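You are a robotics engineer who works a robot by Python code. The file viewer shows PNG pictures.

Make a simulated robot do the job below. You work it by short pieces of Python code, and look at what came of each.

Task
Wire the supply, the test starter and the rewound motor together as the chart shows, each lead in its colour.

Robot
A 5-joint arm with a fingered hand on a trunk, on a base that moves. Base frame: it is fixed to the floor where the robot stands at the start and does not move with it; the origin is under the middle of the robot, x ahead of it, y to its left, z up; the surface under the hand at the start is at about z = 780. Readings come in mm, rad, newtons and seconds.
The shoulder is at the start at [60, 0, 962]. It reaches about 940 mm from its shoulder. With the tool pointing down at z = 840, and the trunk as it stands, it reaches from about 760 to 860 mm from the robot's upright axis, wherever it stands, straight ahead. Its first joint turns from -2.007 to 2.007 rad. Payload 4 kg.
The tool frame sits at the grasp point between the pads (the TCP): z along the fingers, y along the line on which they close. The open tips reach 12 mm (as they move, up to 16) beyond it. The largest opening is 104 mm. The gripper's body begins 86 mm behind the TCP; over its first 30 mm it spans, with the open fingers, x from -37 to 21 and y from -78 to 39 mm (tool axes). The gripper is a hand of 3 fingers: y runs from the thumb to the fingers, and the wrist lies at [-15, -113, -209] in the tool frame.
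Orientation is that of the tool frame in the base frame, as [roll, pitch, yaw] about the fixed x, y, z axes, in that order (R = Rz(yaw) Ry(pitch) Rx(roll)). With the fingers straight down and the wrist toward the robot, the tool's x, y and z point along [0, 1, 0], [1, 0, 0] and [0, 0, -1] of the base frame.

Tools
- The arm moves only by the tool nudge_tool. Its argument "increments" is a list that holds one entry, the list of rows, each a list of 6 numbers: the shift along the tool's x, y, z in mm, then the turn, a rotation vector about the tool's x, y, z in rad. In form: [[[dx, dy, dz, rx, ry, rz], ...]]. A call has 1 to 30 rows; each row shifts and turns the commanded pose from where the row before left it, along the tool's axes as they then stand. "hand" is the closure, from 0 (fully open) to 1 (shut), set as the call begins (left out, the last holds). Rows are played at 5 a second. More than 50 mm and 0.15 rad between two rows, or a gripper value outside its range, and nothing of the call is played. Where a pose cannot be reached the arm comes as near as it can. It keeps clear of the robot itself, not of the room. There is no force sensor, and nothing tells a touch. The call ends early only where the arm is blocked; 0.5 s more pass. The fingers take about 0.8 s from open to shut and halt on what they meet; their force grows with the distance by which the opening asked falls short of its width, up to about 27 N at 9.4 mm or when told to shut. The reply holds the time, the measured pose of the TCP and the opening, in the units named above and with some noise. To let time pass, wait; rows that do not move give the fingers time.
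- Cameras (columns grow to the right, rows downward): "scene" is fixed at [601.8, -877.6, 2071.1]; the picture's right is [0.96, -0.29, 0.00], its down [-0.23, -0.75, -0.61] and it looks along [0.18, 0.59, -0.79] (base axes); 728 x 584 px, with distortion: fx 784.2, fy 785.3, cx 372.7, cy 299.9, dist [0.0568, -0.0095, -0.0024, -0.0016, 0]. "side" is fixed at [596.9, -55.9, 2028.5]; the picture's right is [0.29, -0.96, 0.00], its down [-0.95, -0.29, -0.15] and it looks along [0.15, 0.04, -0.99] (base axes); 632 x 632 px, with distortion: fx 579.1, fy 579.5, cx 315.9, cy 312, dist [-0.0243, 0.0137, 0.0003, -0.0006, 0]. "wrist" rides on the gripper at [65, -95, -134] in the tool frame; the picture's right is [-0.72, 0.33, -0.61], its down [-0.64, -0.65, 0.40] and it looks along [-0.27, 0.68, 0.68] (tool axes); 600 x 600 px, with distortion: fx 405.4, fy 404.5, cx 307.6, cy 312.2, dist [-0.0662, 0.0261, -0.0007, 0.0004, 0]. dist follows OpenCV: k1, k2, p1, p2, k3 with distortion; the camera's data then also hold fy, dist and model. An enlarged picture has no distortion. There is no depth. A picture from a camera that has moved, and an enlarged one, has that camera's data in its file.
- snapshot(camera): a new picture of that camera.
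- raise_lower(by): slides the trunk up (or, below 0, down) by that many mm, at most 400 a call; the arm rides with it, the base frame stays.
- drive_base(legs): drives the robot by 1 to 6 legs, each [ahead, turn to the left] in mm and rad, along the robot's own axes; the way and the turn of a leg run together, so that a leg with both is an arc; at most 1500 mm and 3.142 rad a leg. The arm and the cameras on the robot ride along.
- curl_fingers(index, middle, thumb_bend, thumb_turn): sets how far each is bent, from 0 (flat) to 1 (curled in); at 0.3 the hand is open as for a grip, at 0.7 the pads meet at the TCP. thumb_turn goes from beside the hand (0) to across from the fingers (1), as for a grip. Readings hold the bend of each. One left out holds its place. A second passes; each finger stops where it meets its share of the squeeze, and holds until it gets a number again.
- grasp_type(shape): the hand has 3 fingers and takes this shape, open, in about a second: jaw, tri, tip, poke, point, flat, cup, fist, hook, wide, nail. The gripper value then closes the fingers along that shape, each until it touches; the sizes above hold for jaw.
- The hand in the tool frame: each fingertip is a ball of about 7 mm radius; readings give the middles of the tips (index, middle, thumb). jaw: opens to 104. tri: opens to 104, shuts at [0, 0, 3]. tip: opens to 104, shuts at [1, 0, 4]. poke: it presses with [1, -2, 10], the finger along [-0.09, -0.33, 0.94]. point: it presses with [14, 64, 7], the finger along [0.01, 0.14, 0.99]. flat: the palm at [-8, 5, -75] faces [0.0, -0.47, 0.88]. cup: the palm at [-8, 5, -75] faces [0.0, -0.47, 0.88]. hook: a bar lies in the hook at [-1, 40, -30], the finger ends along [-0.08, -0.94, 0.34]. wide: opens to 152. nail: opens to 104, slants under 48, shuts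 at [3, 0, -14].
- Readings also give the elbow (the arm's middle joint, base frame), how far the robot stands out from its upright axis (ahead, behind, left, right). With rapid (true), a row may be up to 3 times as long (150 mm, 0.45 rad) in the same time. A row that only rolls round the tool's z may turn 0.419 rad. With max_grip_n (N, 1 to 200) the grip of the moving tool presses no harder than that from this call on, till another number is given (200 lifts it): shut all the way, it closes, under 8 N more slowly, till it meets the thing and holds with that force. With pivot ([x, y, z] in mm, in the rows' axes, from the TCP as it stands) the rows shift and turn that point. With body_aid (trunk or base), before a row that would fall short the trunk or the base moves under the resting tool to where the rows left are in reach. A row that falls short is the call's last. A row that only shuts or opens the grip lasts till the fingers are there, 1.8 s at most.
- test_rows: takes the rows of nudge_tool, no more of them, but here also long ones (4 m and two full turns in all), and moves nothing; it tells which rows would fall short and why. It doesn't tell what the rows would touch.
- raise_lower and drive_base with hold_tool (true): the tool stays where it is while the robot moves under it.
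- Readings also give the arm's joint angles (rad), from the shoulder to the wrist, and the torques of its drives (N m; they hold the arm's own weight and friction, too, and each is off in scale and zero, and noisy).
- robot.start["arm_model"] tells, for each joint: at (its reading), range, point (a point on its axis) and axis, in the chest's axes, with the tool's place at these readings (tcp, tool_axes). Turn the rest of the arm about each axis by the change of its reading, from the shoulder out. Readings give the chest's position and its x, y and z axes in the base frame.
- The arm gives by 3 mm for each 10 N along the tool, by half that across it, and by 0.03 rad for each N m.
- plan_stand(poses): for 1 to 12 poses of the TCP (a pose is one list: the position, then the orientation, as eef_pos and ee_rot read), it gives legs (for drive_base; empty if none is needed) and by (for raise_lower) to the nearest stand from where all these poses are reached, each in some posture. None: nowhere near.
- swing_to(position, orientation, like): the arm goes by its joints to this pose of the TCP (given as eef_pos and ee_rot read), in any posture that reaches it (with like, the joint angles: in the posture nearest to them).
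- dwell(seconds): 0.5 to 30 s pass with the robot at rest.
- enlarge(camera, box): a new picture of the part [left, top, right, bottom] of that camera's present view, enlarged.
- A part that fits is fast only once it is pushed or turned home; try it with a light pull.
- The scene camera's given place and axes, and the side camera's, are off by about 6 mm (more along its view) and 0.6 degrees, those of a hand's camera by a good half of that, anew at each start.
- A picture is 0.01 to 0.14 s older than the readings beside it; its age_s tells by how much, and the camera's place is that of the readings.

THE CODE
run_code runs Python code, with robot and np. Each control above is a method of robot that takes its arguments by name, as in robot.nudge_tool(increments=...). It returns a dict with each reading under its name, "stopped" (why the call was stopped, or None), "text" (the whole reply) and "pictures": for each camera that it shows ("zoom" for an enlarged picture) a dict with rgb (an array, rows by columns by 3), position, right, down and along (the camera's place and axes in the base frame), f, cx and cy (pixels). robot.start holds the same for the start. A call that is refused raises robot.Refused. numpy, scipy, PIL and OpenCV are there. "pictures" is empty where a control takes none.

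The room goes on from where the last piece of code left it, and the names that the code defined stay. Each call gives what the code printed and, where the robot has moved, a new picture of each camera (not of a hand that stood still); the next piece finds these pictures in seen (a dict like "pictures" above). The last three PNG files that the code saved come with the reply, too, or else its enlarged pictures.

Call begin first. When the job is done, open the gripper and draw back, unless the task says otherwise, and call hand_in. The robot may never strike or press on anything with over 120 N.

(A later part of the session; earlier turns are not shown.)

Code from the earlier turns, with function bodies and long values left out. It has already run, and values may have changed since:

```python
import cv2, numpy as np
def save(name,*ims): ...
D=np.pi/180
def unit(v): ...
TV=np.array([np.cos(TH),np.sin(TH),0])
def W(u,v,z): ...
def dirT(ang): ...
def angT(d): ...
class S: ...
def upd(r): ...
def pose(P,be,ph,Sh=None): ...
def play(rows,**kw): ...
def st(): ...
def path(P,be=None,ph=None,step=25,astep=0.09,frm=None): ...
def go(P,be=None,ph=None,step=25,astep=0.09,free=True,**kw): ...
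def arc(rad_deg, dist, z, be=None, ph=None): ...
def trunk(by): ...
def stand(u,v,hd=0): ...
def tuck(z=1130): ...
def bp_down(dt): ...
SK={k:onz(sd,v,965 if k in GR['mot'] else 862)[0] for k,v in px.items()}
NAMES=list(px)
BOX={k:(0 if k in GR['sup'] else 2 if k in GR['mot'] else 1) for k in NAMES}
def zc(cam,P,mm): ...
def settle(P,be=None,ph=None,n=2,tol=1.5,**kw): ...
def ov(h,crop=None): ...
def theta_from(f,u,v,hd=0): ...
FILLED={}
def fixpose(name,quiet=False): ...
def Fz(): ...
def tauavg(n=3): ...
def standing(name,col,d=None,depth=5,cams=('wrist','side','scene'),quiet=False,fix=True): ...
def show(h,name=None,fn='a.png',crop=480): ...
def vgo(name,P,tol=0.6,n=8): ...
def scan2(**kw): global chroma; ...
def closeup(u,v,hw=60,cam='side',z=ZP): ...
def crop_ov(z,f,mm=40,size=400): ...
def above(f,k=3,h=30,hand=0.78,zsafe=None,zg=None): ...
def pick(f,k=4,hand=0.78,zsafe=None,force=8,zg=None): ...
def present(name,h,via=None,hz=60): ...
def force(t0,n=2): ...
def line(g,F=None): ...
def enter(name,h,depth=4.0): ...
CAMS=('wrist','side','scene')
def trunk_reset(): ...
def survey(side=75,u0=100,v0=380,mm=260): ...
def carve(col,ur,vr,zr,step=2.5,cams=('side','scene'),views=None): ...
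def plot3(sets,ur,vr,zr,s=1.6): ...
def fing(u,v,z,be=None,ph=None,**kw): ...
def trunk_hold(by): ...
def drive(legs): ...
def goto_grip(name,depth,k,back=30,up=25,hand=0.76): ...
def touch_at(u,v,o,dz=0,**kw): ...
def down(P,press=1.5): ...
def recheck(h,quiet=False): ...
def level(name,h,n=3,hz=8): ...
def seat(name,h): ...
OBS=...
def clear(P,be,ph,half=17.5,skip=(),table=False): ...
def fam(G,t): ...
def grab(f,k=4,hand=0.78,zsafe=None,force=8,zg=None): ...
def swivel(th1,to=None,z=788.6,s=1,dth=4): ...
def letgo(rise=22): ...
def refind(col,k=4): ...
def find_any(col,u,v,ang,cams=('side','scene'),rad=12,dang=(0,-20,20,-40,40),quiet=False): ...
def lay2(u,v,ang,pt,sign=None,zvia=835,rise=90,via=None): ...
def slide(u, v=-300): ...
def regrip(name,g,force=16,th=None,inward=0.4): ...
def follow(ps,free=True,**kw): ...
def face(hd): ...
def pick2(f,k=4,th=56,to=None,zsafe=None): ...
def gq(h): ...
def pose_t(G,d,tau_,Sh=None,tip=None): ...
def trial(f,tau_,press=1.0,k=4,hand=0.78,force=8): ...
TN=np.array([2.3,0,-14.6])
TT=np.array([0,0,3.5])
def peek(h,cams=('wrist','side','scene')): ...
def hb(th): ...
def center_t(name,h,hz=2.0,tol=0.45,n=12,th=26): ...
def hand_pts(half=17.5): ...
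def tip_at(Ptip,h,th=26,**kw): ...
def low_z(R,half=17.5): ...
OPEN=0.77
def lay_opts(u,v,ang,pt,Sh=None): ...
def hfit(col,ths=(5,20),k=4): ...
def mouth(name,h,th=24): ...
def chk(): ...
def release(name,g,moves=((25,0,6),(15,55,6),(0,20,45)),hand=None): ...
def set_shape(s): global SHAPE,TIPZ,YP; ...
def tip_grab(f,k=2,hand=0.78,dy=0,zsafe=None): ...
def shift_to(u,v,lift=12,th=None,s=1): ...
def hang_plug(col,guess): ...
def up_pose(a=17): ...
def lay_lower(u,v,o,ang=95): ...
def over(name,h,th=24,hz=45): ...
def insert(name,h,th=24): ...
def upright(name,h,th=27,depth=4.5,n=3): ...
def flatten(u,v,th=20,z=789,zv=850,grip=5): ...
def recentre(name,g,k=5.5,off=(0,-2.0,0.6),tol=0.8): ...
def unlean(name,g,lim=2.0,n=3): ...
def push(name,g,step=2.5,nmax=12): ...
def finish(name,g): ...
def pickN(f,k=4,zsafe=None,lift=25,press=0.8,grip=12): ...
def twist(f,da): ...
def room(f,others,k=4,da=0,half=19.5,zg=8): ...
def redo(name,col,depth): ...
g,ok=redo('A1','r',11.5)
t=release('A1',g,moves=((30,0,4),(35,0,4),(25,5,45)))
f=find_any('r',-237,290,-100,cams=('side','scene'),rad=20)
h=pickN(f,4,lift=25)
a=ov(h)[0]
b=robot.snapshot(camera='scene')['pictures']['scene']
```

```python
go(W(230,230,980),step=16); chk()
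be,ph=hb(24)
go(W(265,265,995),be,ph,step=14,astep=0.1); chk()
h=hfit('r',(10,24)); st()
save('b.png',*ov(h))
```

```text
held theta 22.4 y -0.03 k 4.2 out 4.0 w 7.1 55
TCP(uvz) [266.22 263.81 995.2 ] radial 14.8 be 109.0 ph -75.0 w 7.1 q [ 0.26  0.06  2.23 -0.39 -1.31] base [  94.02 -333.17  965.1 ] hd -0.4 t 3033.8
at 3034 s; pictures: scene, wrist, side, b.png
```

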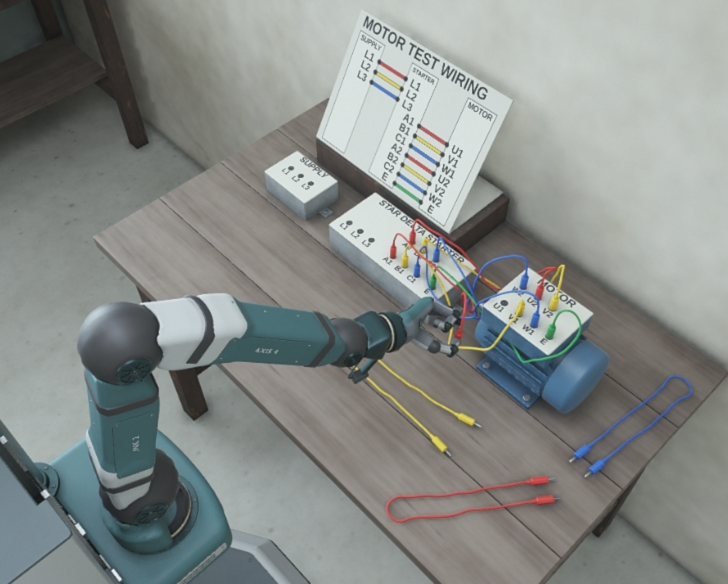

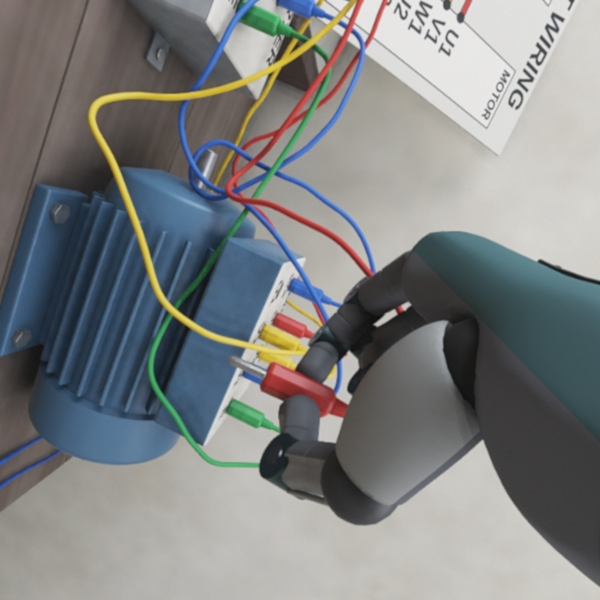

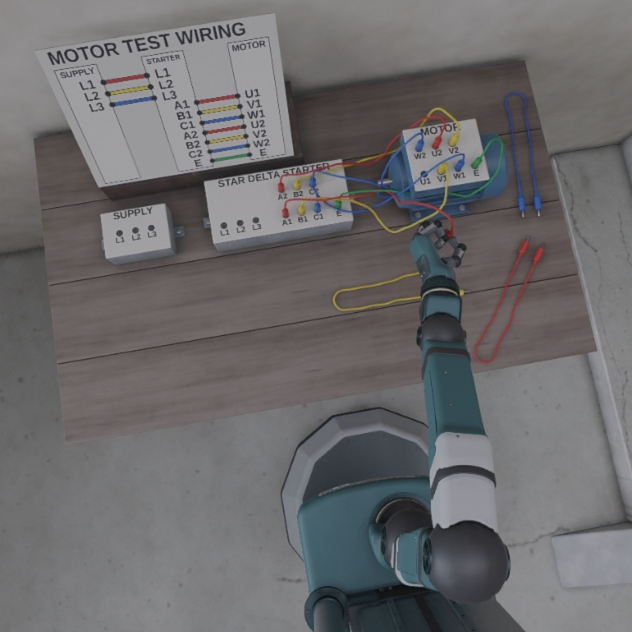

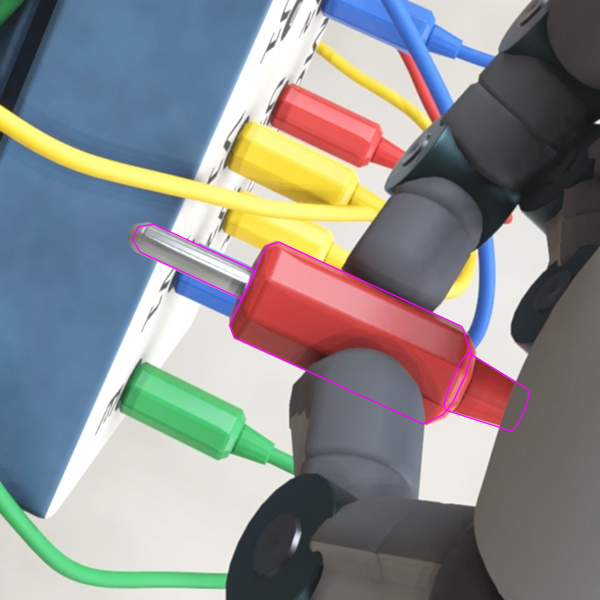

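```python
tip_at(W(250,320,968),h,24,step=10); tip_at(W(250,360,965),h,24,step=8)
a=robot.snapshot(camera='wrist')['pictures']['wrist']
h=over('U1',h,th=25,hz=10); save('c.png',a)
```

```text
held theta 24.8 y -0.01 k 4.6 out 4.2 w 7.1 51
fixpose ['U1'] d [-0.57 -0.01 -0.9 ] [ 0.01  0.   -0.  ] rms 0.01
held: theta 17.7 pt [ 0.95 -0.09  0.3 ] k 4.2 off [-0.73 -4.02  1.02] tt [34.92 -7.35 -2.91] [65, 23, 33] 118 dil [-0.17 -0.11 -0.04]
U1 tip-socket [-2.94 -7.58 13.02] tilt [-2.21 -8.92] w 7.1 P-Pc [-0.45  0.63 -0.38]
heading 51 [('V1', 18.0, 1), ('W2', 24.7, 2), ('tbox', 25.4, 2)]
at 3039 s; pictures: scene, wrist, side, a.png, c.png
```

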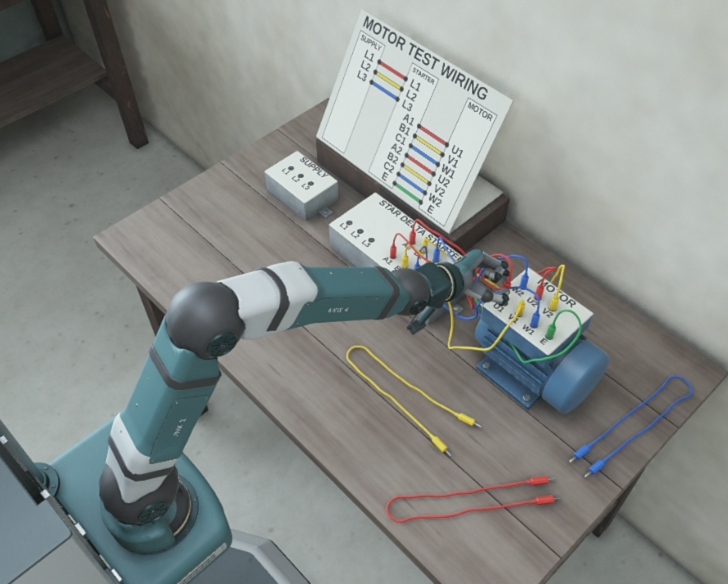

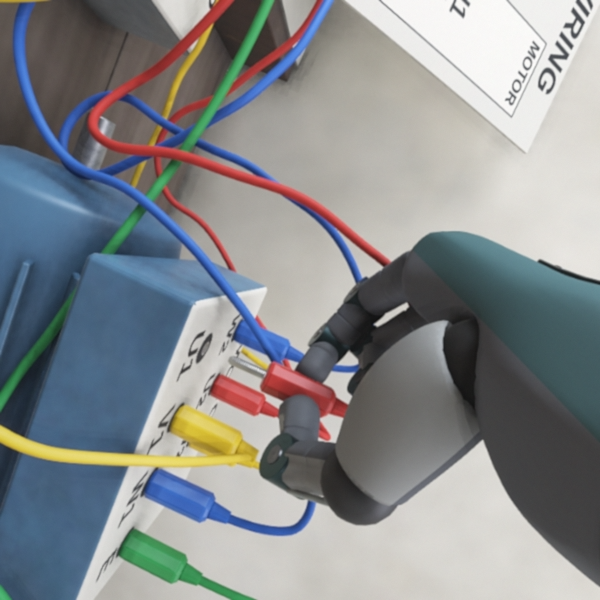

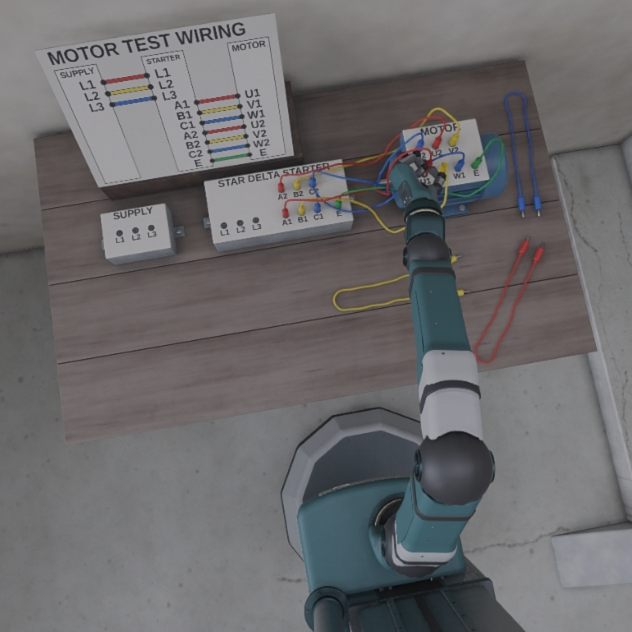

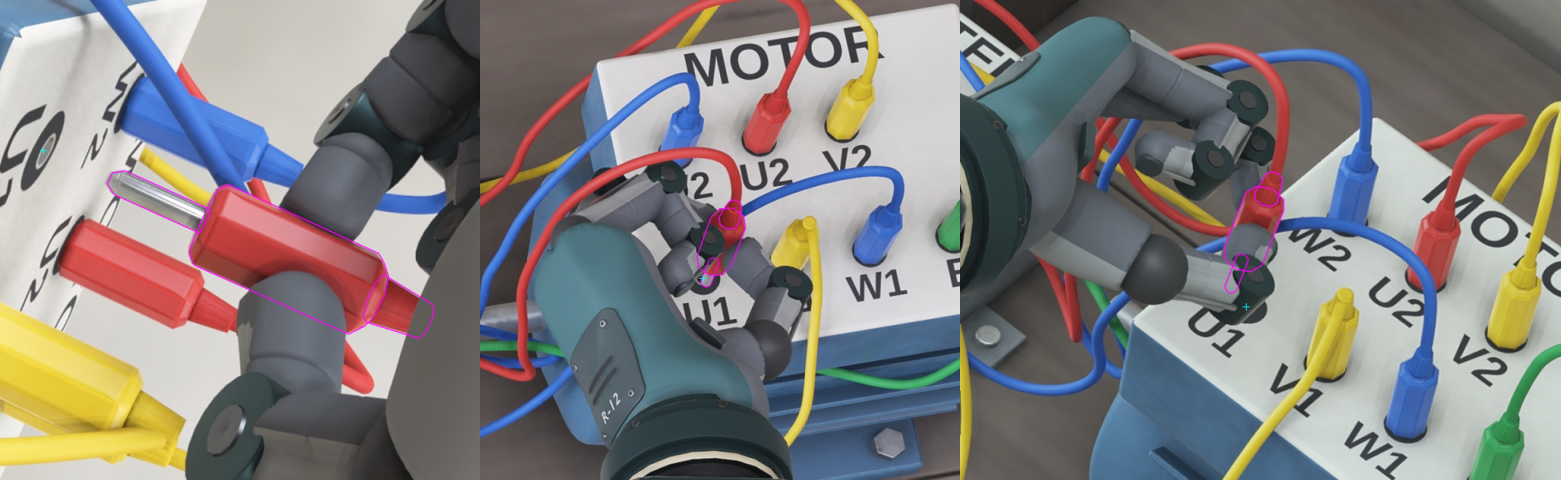

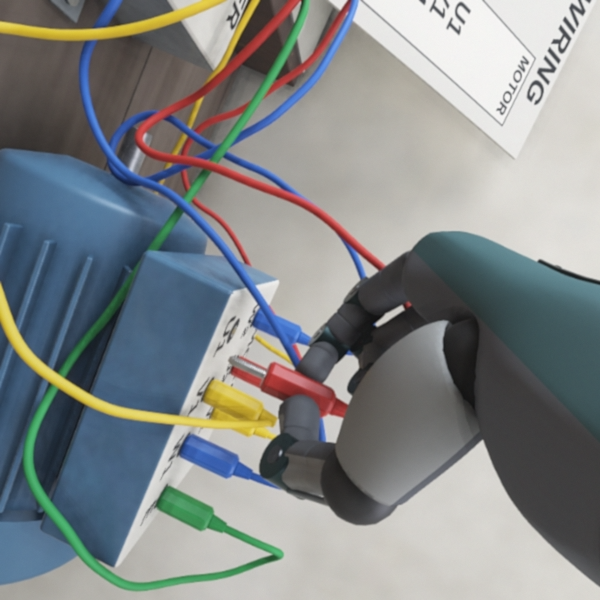

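```python
h=mouth('U1',h,th=25); g=upright('U1',h,n=2); show(g,'U1',fn='b.png')
```

```text
U1 tip-socket [-0.47  0.87  4.8 ] tilt [-2.09 -8.44] w 7.1 P-Pc [-0.54  0.61 -0.09]
  e [-0.81  0.31  2.34]
  e [-0.34 -0.27  1.77]
U1 tip-socket [-0.45 -0.48 -2.16] tilt [-2.02 -9.32] w 7.1 P-Pc [-1.3   0.37 -1.35]
F [ 0.5  -0.2   0.01]
  depth 3.5 tilt [-0.8 -5.6] k 4.3 off [-0.6 -4.1  0.7] [54, 21, 30] 104 w 7.2 F [-0.1  0.8  0.4] give -0.7
no sockets seen
  depth 4.6 tilt [-0.1 -2.4] k 5.8 off [-0.9 -2.6  1.7] [1, 21, 32] 53 w 3.0 F [-0.3  1.4  2.2] give 1.2
at 3054 s; pictures: scene, wrist, side, b.png
```

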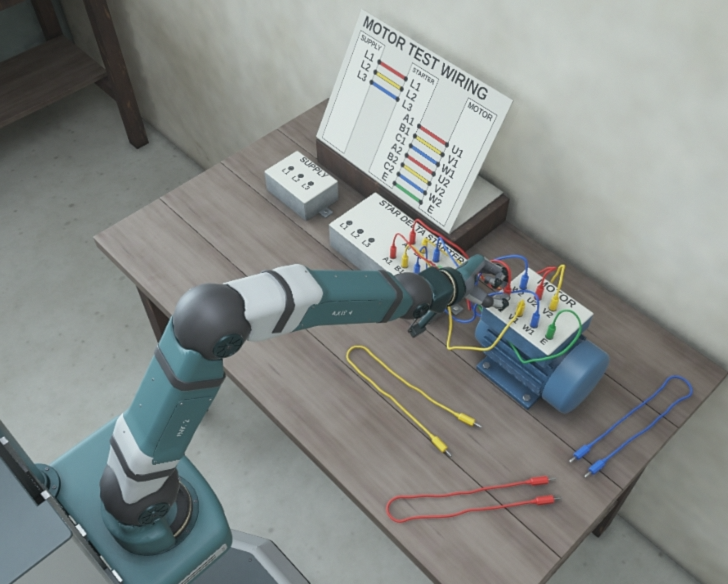

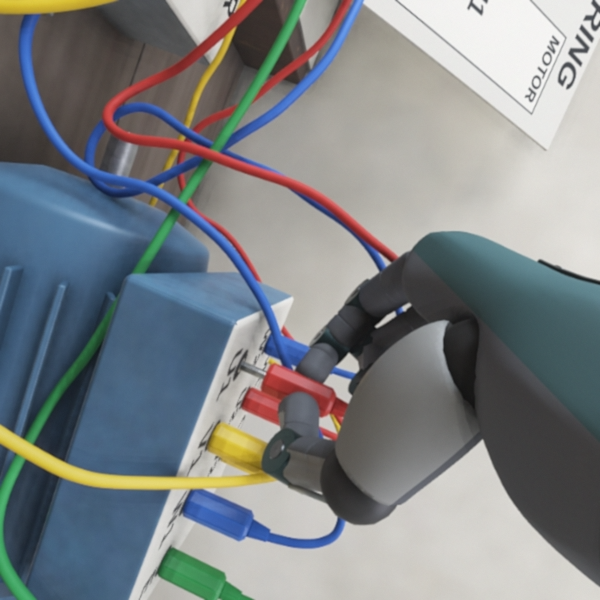

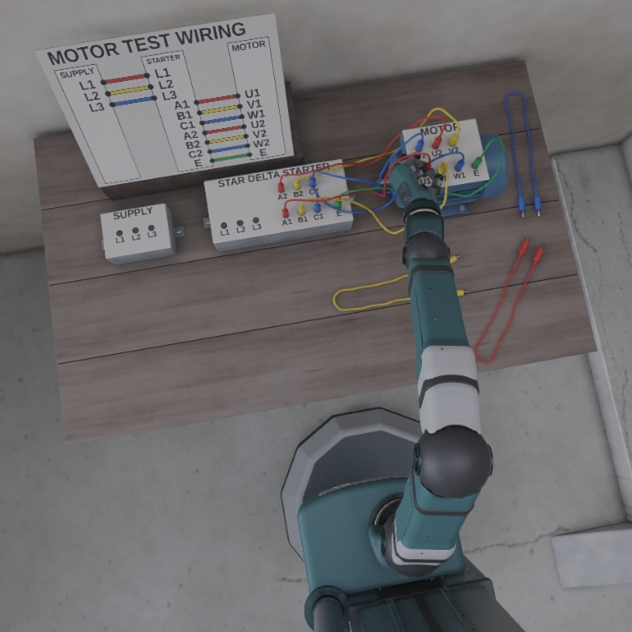

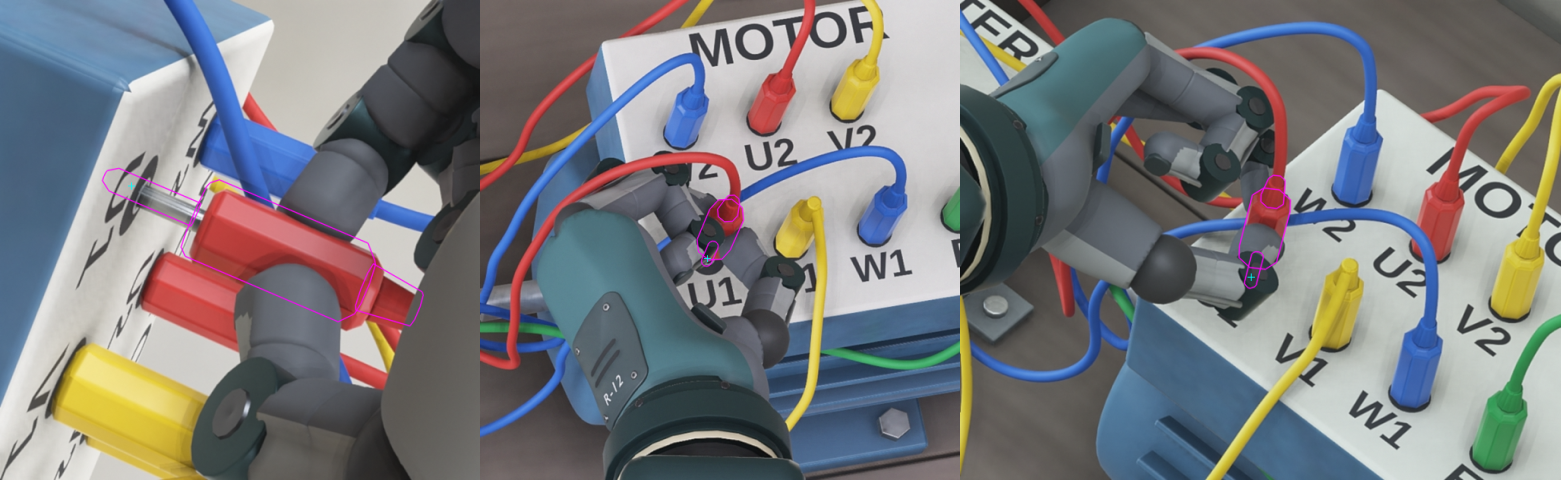

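```python
def push(name,g,step=2.5,nmax=12):
    t0=tauavg(2); seated=0; off0=g['off'].copy()
    for i in range(nmax):
        trunk(-step); F=force(t0); g2=standing(name,g['col'],d=g['d'],depth=min(g['depth']+step*0.55,15.8),quiet=True,cams=CAMS)
        if 'depth' not in g2: return g,False
        g=g2; line(g,F)
        if g['depth']>15.2:
            seated+=1
            if seated>=2 or F[2]>9: return g,True
        elif np.hypot(*g['tilt'])>3 and F[:2]@unit(g['tilt'])>0.5: g=unlean(name,g,lim=3,n=1)
        do=g['off']-off0
        if np.hypot(*g['tilt'])>7 or np.hypot(do[0],do[2])>4 or g['k']<-2.5 or F[2]>20: return g,False
    return g,False
g,ok=finish('U1',g); print(ok); show(g,'U1',fn='c.png')
```

```text
no sockets seen
  depth 4.7 tilt [-0.  -2.7] k 5.8 off [-0.9 -2.7  1.6] [3, 21, 30] 51 w 3.0 F None give 1.1
  unlean [-0.01 -1.6 ]  depth 4.8 tilt [-0.1 -0.2] k 4.3 off [-1.2 -3.2  2.3] [50, 20, 28] 96 w 2.7 F None give -0.4
  depth 5.8 tilt [ 0.1 -0.4] k 4.1 off [-0.9 -3.6  1.6] [53, 21, 29] 100 w 2.7 F [ 0.5 -0.6  3. ] give 0.8
  depth 8.9 tilt [ 0.3 -0.9] k 4.2 off [-1.3 -3.   2.5] [46, 21, 30] 96 w 2.6 F [ 0.5 -0.8  1.7] give 0.3
  depth 10.2 tilt [ 0.6 -0.1] k 3.9 off [-1.1 -3.3  2. ] [50, 19, 31] 97 w 2.6 F [ 0.6 -0.7  3.9] give 1.3
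  depth 10.9 tilt [ 1.2 -0.3] k 3.6 off [-1.3 -3.   2.3] [50, 19, 31] 96 w 2.6 F [ 0.4 -0.6  5.7] give 2.7
  depth 11.6 tilt [ 1.5 -0.3] k 3.3 off [-1.5 -2.7  2.7] [50, 19, 32] 96 w 2.6 F [ 0.9 -0.1  8.9] give 4.1
no sockets seen
  depth 15.7 tilt [1.  0.7] k 3.3 off [-1.1 -3.3  2. ] [51, 1, 20] 66 w 2.6 F [ 1.  -0.4  7.2] give 2.6
  depth 15.9 tilt [ 1.2 -0.2] k 3.2 off [-1.3 -3.   2.4] [51, 19, 30] 96 w 2.6 F [ 2.1 -0.7  8.7] give 4.8
True
at 3072 s; pictures: scene, wrist, side, c.png
```

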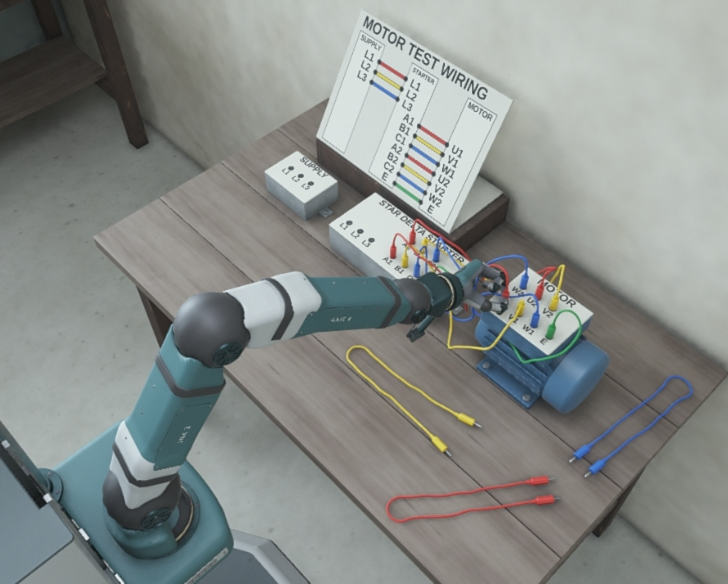

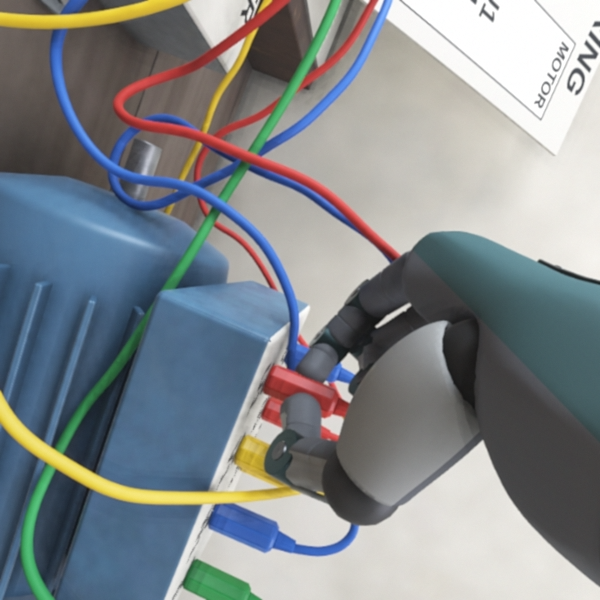

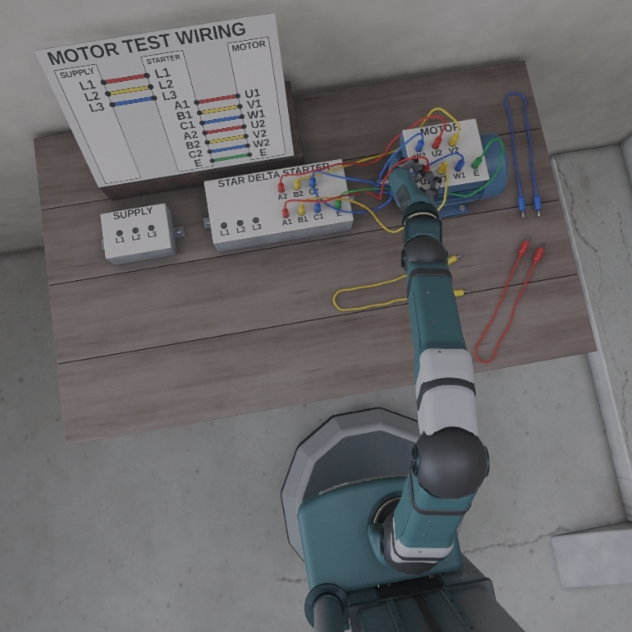

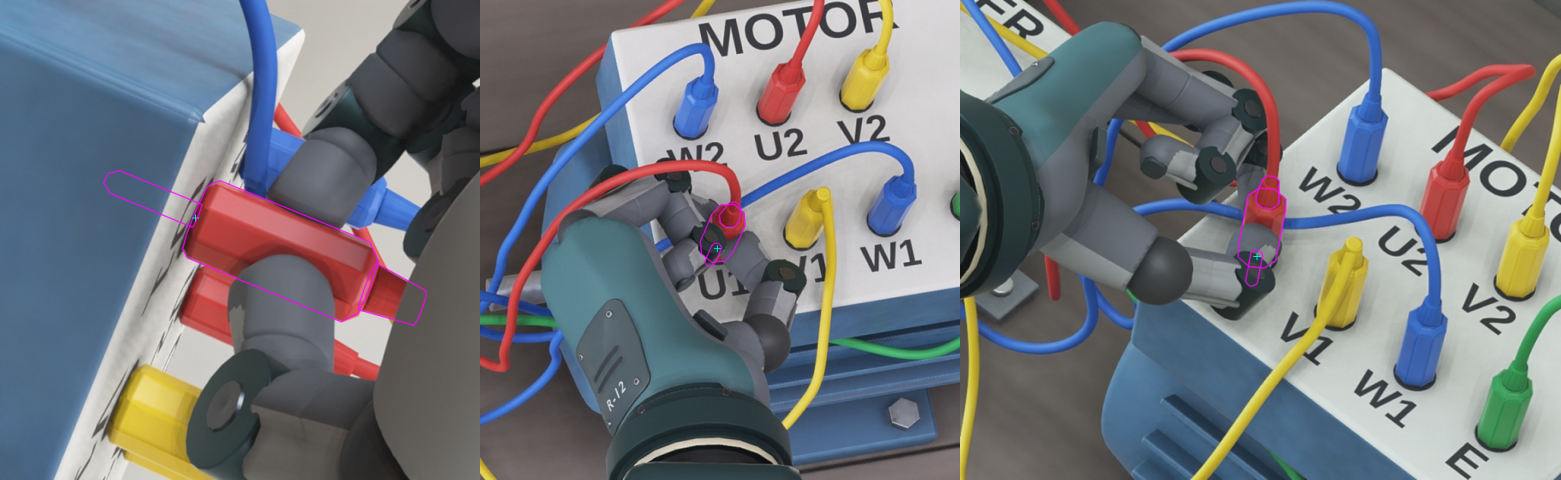

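```python
_fixpose=fixpose
def fixpose(name,quiet=False):
    if not [k for k in NAMES if BOX[k]==BOX[name] and k not in FILLED and np.linalg.norm(SK[k]-SK[name])<125]: return None
    return _fixpose(name,quiet)
t=release('U1',g,moves=((8,0,6),)); show(t,'U1',fn='b.png')
```

```text
pull test: depth 15.9 give -0.4
U1 final depth 15.0 [ 0.75 -0.35] [53, 16, 49]
at 3077 s; pictures: scene, wrist, side, b.png
```

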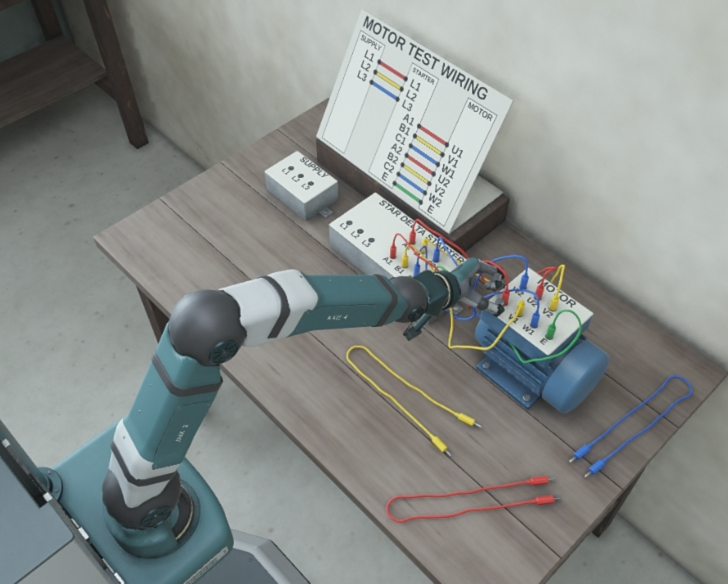

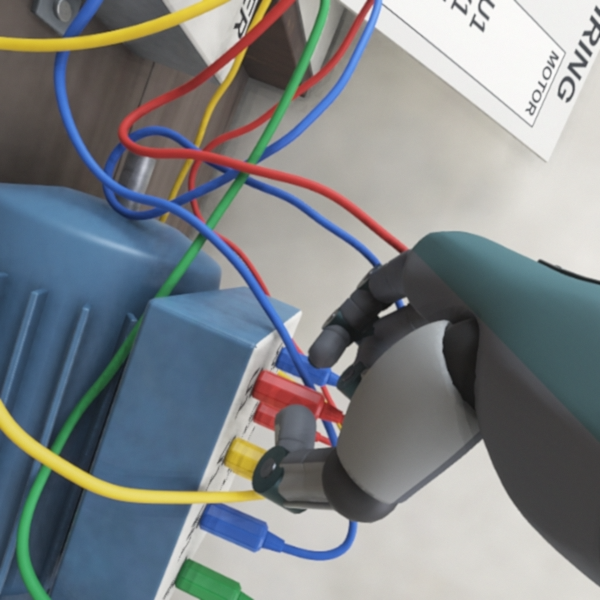

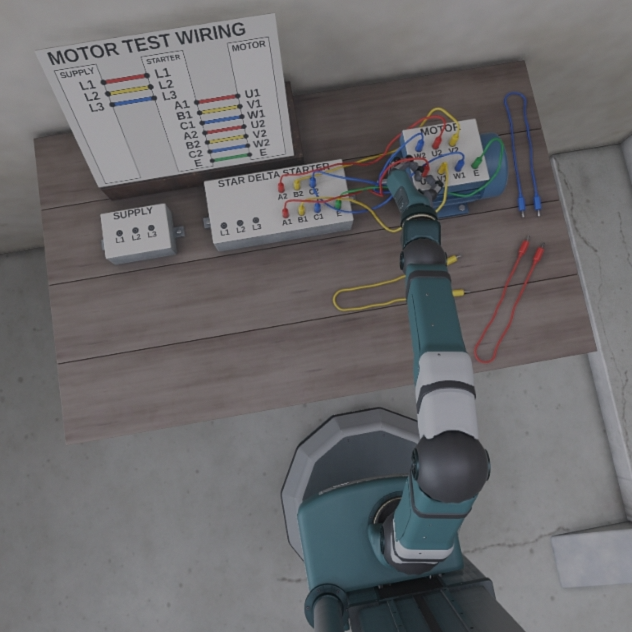

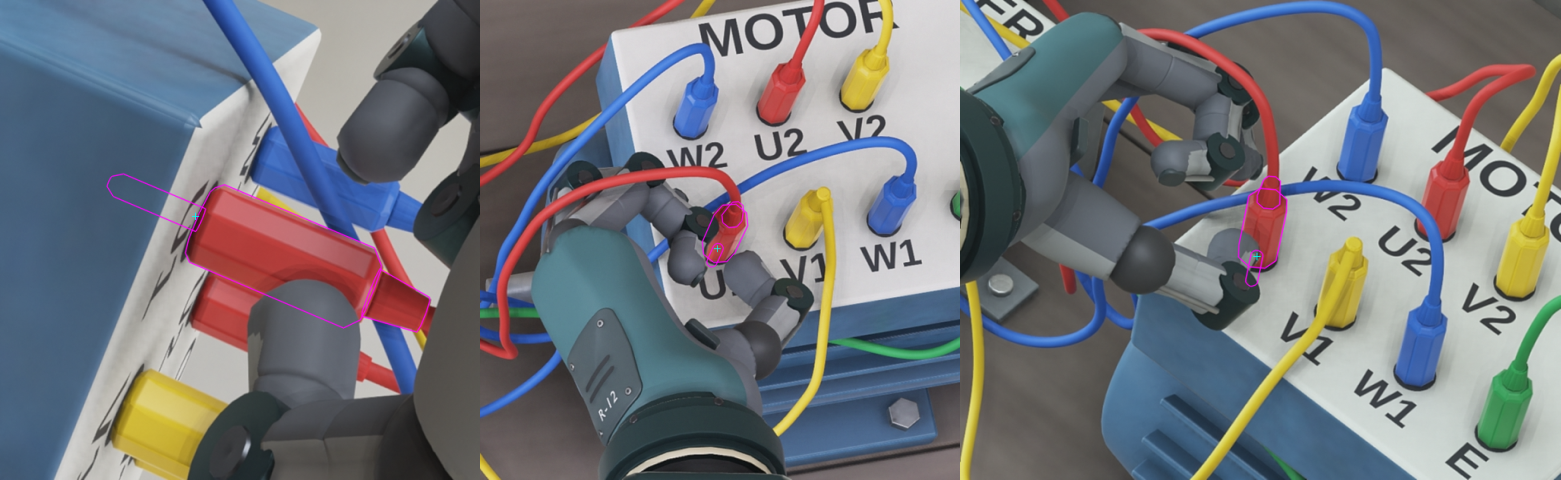

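```python
hd_=unit(S.R[:,2]*[1,1,0])
for b_,fr,up in ((22,0,15),(10,45,8),(0,35,35)):
    P=S.Pc-hd_*b_-TV*fr+[0,0,up]; print(min((clear(p,b,f_,18.5,skip=('U1',))[0] for p,b,f_ in path(P,None,None,8)),key=lambda x:x[1])); go(P,step=8)
trunk_reset(); go(S.Pc+[0,0,30]); tuck(); arc(-40,480,1130,135*D,0)
def verify(names):
    for n in names:
        t=standing(n,FILLED[n],depth=15.7,quiet=True,cams=('side','scene'))
        print(n,FILLED[n],'depth %.1f'%t['depth'],t['tilt'],t['n']) if 'depth' in t else print(n,'no fit')
verify(list(FILLED))
```

```text
('tbox', 18.7, 0)
('tbox', 31.9, 1)
('tbox', 53.1, 0)
C2 b depth 16.1 [-0.2   0.72] [39, 61]
B2 y depth 16.3 [-0.02  0.11] [46, 35]
V2 y depth 16.2 [ 0.33 -0.71] [56, 65]
A2 r depth 16.0 [-0.55  0.42] [40, 58]
U2 r depth 16.3 [-0.35 -0.96] [50, 47]
W2 b depth 16.0 [ 0.83 -0.73] [46, 52]
E g depth 16.0 [-0.28 -0.37] [39, 53]
mE g depth 16.1 [-0.82 -0.12] [57, 62]
C1 b depth 16.0 [-0.13  0.  ] [42, 63]
W1 b depth 16.1 [ 1.15 -0.42] [45, 59]
B1 y depth 16.4 [-0.31  0.  ] [51, 65]
V1 y depth 16.2 [-0.36 -0.19] [46, 56]
A1 r depth 16.2 [-0.1  -0.27] [48, 61]
U1 r depth 16.2 [ 0.96 -0.32] [54, 61]
at 3091 s; pictures: scene, wrist, side, 4813_zoom.png, 4814_zoom.png, 4815_zoom.png
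```

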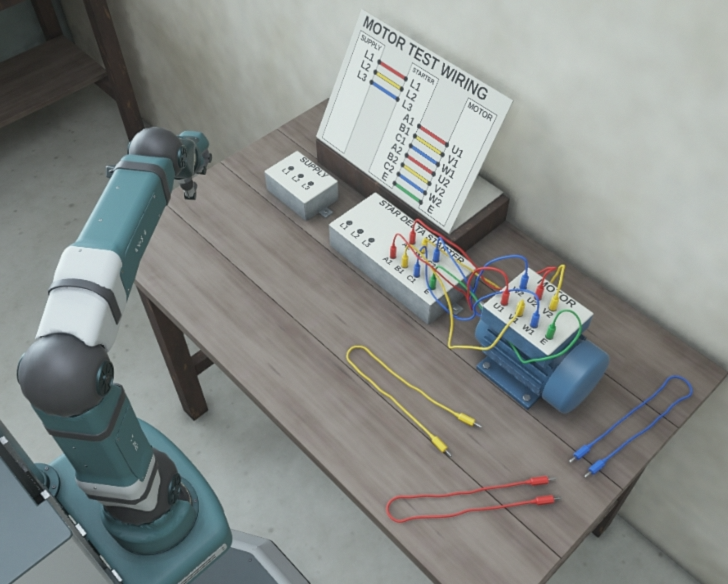

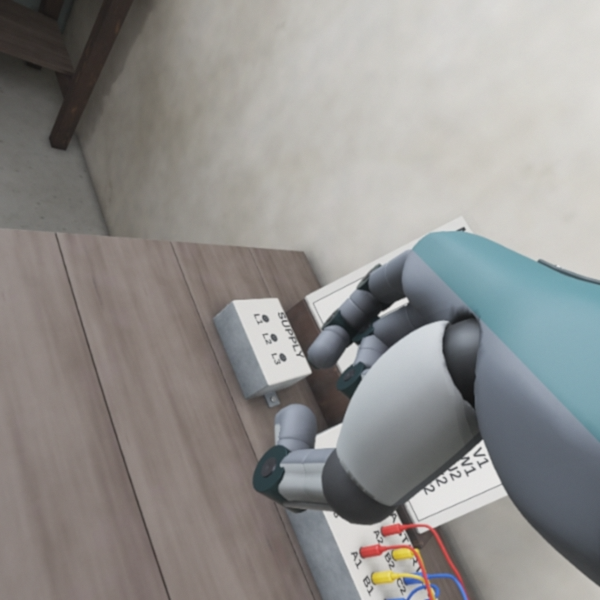

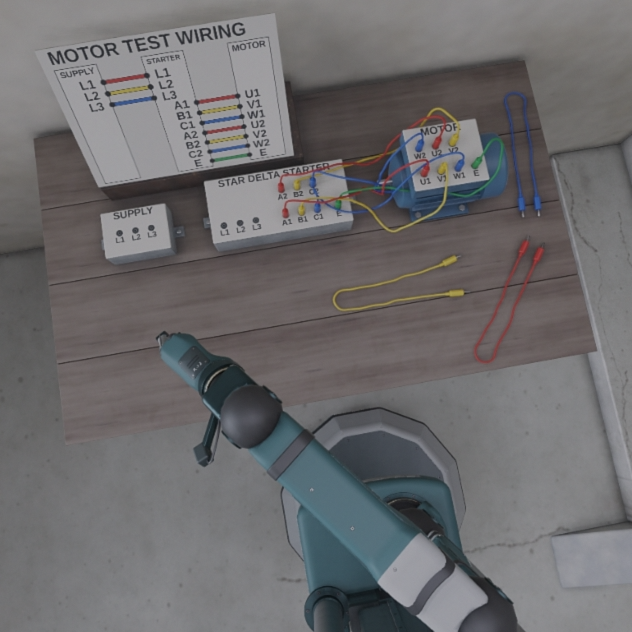

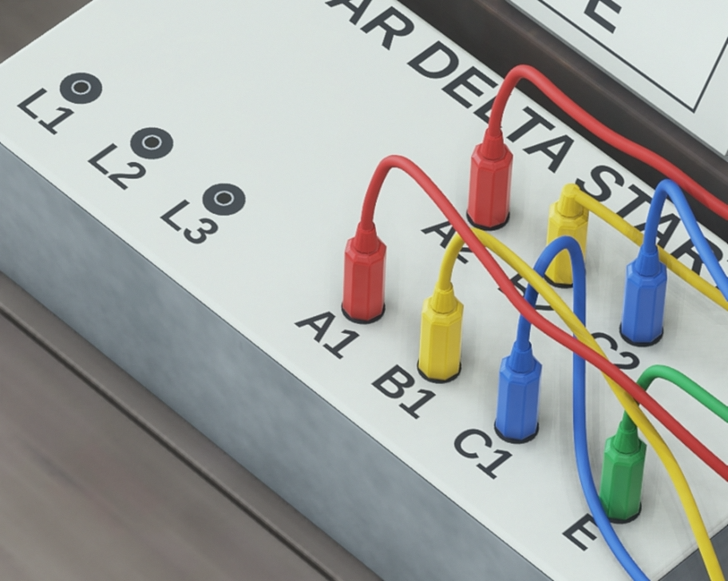

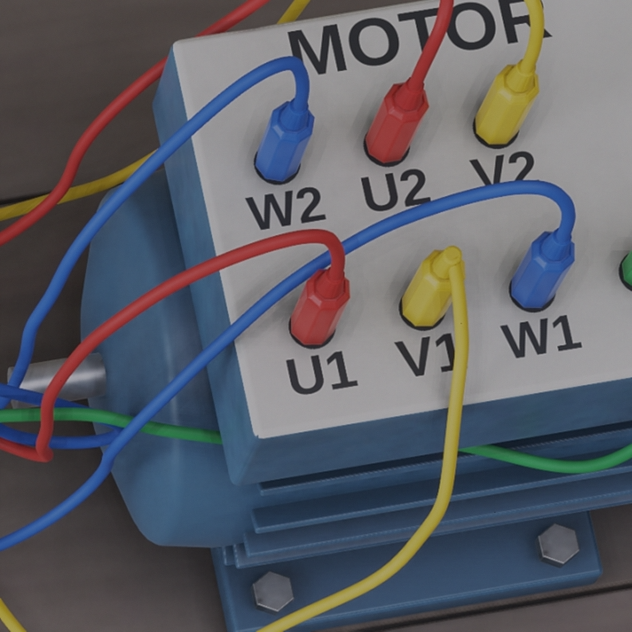

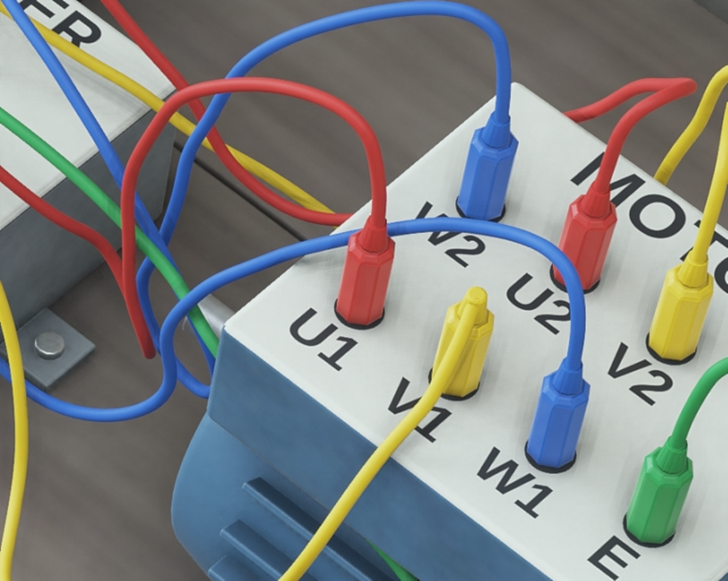

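```python
print({k:v for k,v in S.r.items() if k not in ('text','pictures')})
drive([[-105,0]])
r=upd(robot.grasp_type(shape='poke')); print(r['fingertips'],r['width'])
print(OBS,TT,TN)
for th in (-70,-60,-50,-40,-30,0,30,45,60):
    Gp=S.S+dirT(0)*650; Gp[2]=789; P,be,ph=fam(Gp,-th*D); R=pose(P,be,ph); print(th,'rel heading s=+1: %.0f'%angT(R@[np.cos(th*D),0,np.sin(th*D)]),end='; '); P,be,ph=fam(Gp,th*D); R=pose(P,be,ph); print('s=-1: %.0f'%angT(R@[-np.cos(th*D),0,np.sin(th*D)]))
save('b.png',closeup(400,130,140))
```

```text
{'stopped': None, 'time_s': 3091.0, 'eef_pos': [607.8, 144.0, 1127.2], 'ee_rot': [3.002, 0.002, 2.702], 'width': 24.3, 'shape': 'nail', 'bend': [0.71, 0.93, 0.5, 1.0], 'fingertips': [[1.8, 19.1, -13.6], [-9.2, -3.8, -46.7], [2.3, -19.9, -15.2]], 'joint angles': [-0.658, -0.157, 0.0, 1.785, 0.0, 0.728, -0.002], 'joint torques': [-0.94, -7.98, 0.57, -6.93, 0.1, -0.85, -0.04], 'elbow': [409.0, -313.8, 1299.1], "joints allow a turn about the tool's z of": [0.0, 0.0], 'trunk travel left (down, up)': [-474.0, 516.0], 'robot x, y, heading': [363.0, -323.3, 0.47], 'stands out': [480.0, 286.0, 348.0, 326.0], 'chest position': [362.2, -324.8, 961.2], 'chest axes': [[0.8905, 0.455, -0.0001], [-0.455, 0.8905, -0.0002], [0.0, 0.0002, 1.0]]}
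[[1.8, 6.9, 5.1], [-9.7, -2.9, -44.6], [10.5, 1.2, -38.7]] 0.0
{'supply': ((-420, -283), (368, 465), (780, 840)), 'starter': ((-192, 108), (357, 497), (780, 850)), 'tbox': ((222, 375), (362, 490), (880, 955)), 'foot': ((243, 375), (350, 500), (780, 792)), 'chartbase': ((-420, 20), (505, 690), (780, 868)), 'chart': ((-410, 10), (520, 690), (860, 1130))} [0.  0.  3.5] [  2.3   0.  -14.6]
-70 rel heading s=+1: -143; s=-1: 144
-60 rel heading s=+1: -141; s=-1: 142
-50 rel heading s=+1: -137; s=-1: 138
-40 rel heading s=+1: -131; s=-1: 133
-30 rel heading s=+1: -124; s=-1: 126
0 rel heading s=+1: -88; s=-1: 92
30 rel heading s=+1: -54; s=-1: 56
45 rel heading s=+1: -44; s=-1: 46
60 rel heading s=+1: -38; s=-1: 39
at 3094 s; pictures: scene, wrist, side, b.png
```

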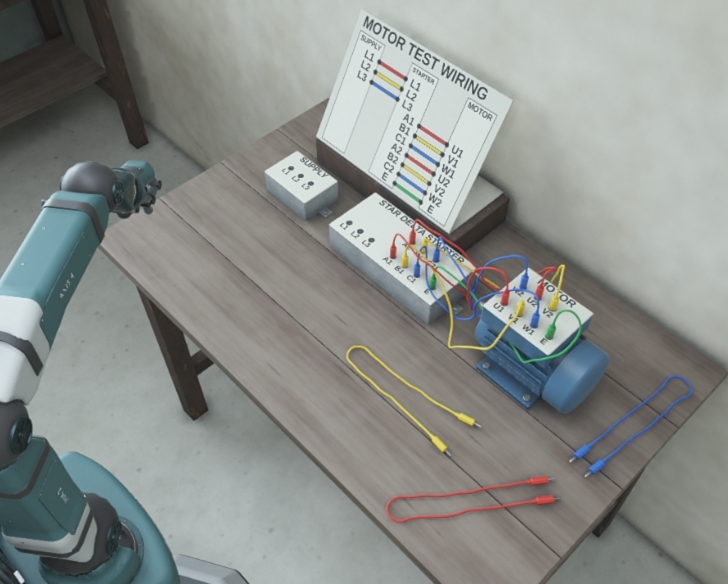

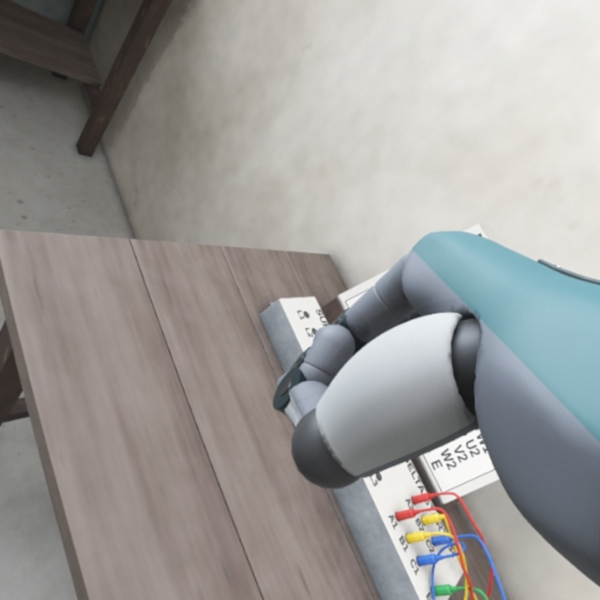

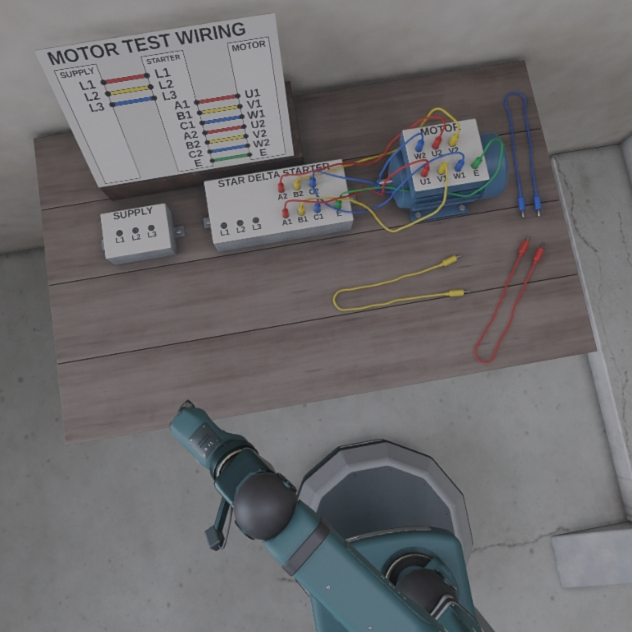

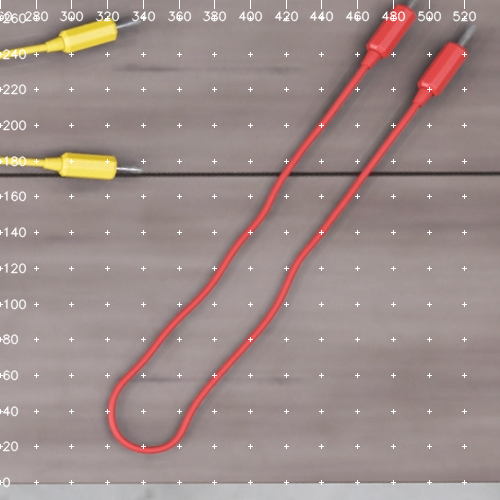

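```python
drive([[-35,0]])
PK=np.array([1.8,6.9,5.1]); bd,pd_=bp_down([0,0,1])
def poke_pose(u,v,z,t=0):
    be,ph=bp_down([np.sin(t*D),0,np.cos(t*D)]); G=W(u,v,z); P=G-pose(G,be,ph)@PK; P=G-pose(P,be,ph)@PK; return P,be,ph
def poke_to(u,v,z,step=10,t=0,**kw): return go(*poke_pose(u,v,z,t),step=step,**kw)
def poke_down(u,v,t=0,press=0.8):
    poke_to(u,v,830,step=30,t=t); settle(poke_pose(u,v,803,t)[0]); z=zc('wrist',W(u,v,785),45)
    poke_to(u,v,792,step=4,t=t); t0=tauavg(2); poke_to(u,v,787-press,step=2,t=t,free=False); print('down',S.err,force(t0)); return z
arc(28,470,950,145*D,0)
z=poke_down(343,41)
a=zc('wrist',W(343,41,785),50)
poke_to(325,32,786.2,step=6,free=False); poke_to(250,30,786.2,step=8,free=False); print(S.err)
save('c.png',a,zc('wrist',W(250,30,785),60),closeup(380,130,160,cam='scene'))
```

```text
down [-1.53 -0.06  0.7 ] [0.5  0.23 0.3 ]
[-0.05  0.33 -0.1 ]
at 3110 s; pictures: scene, wrist, side, c.png
```

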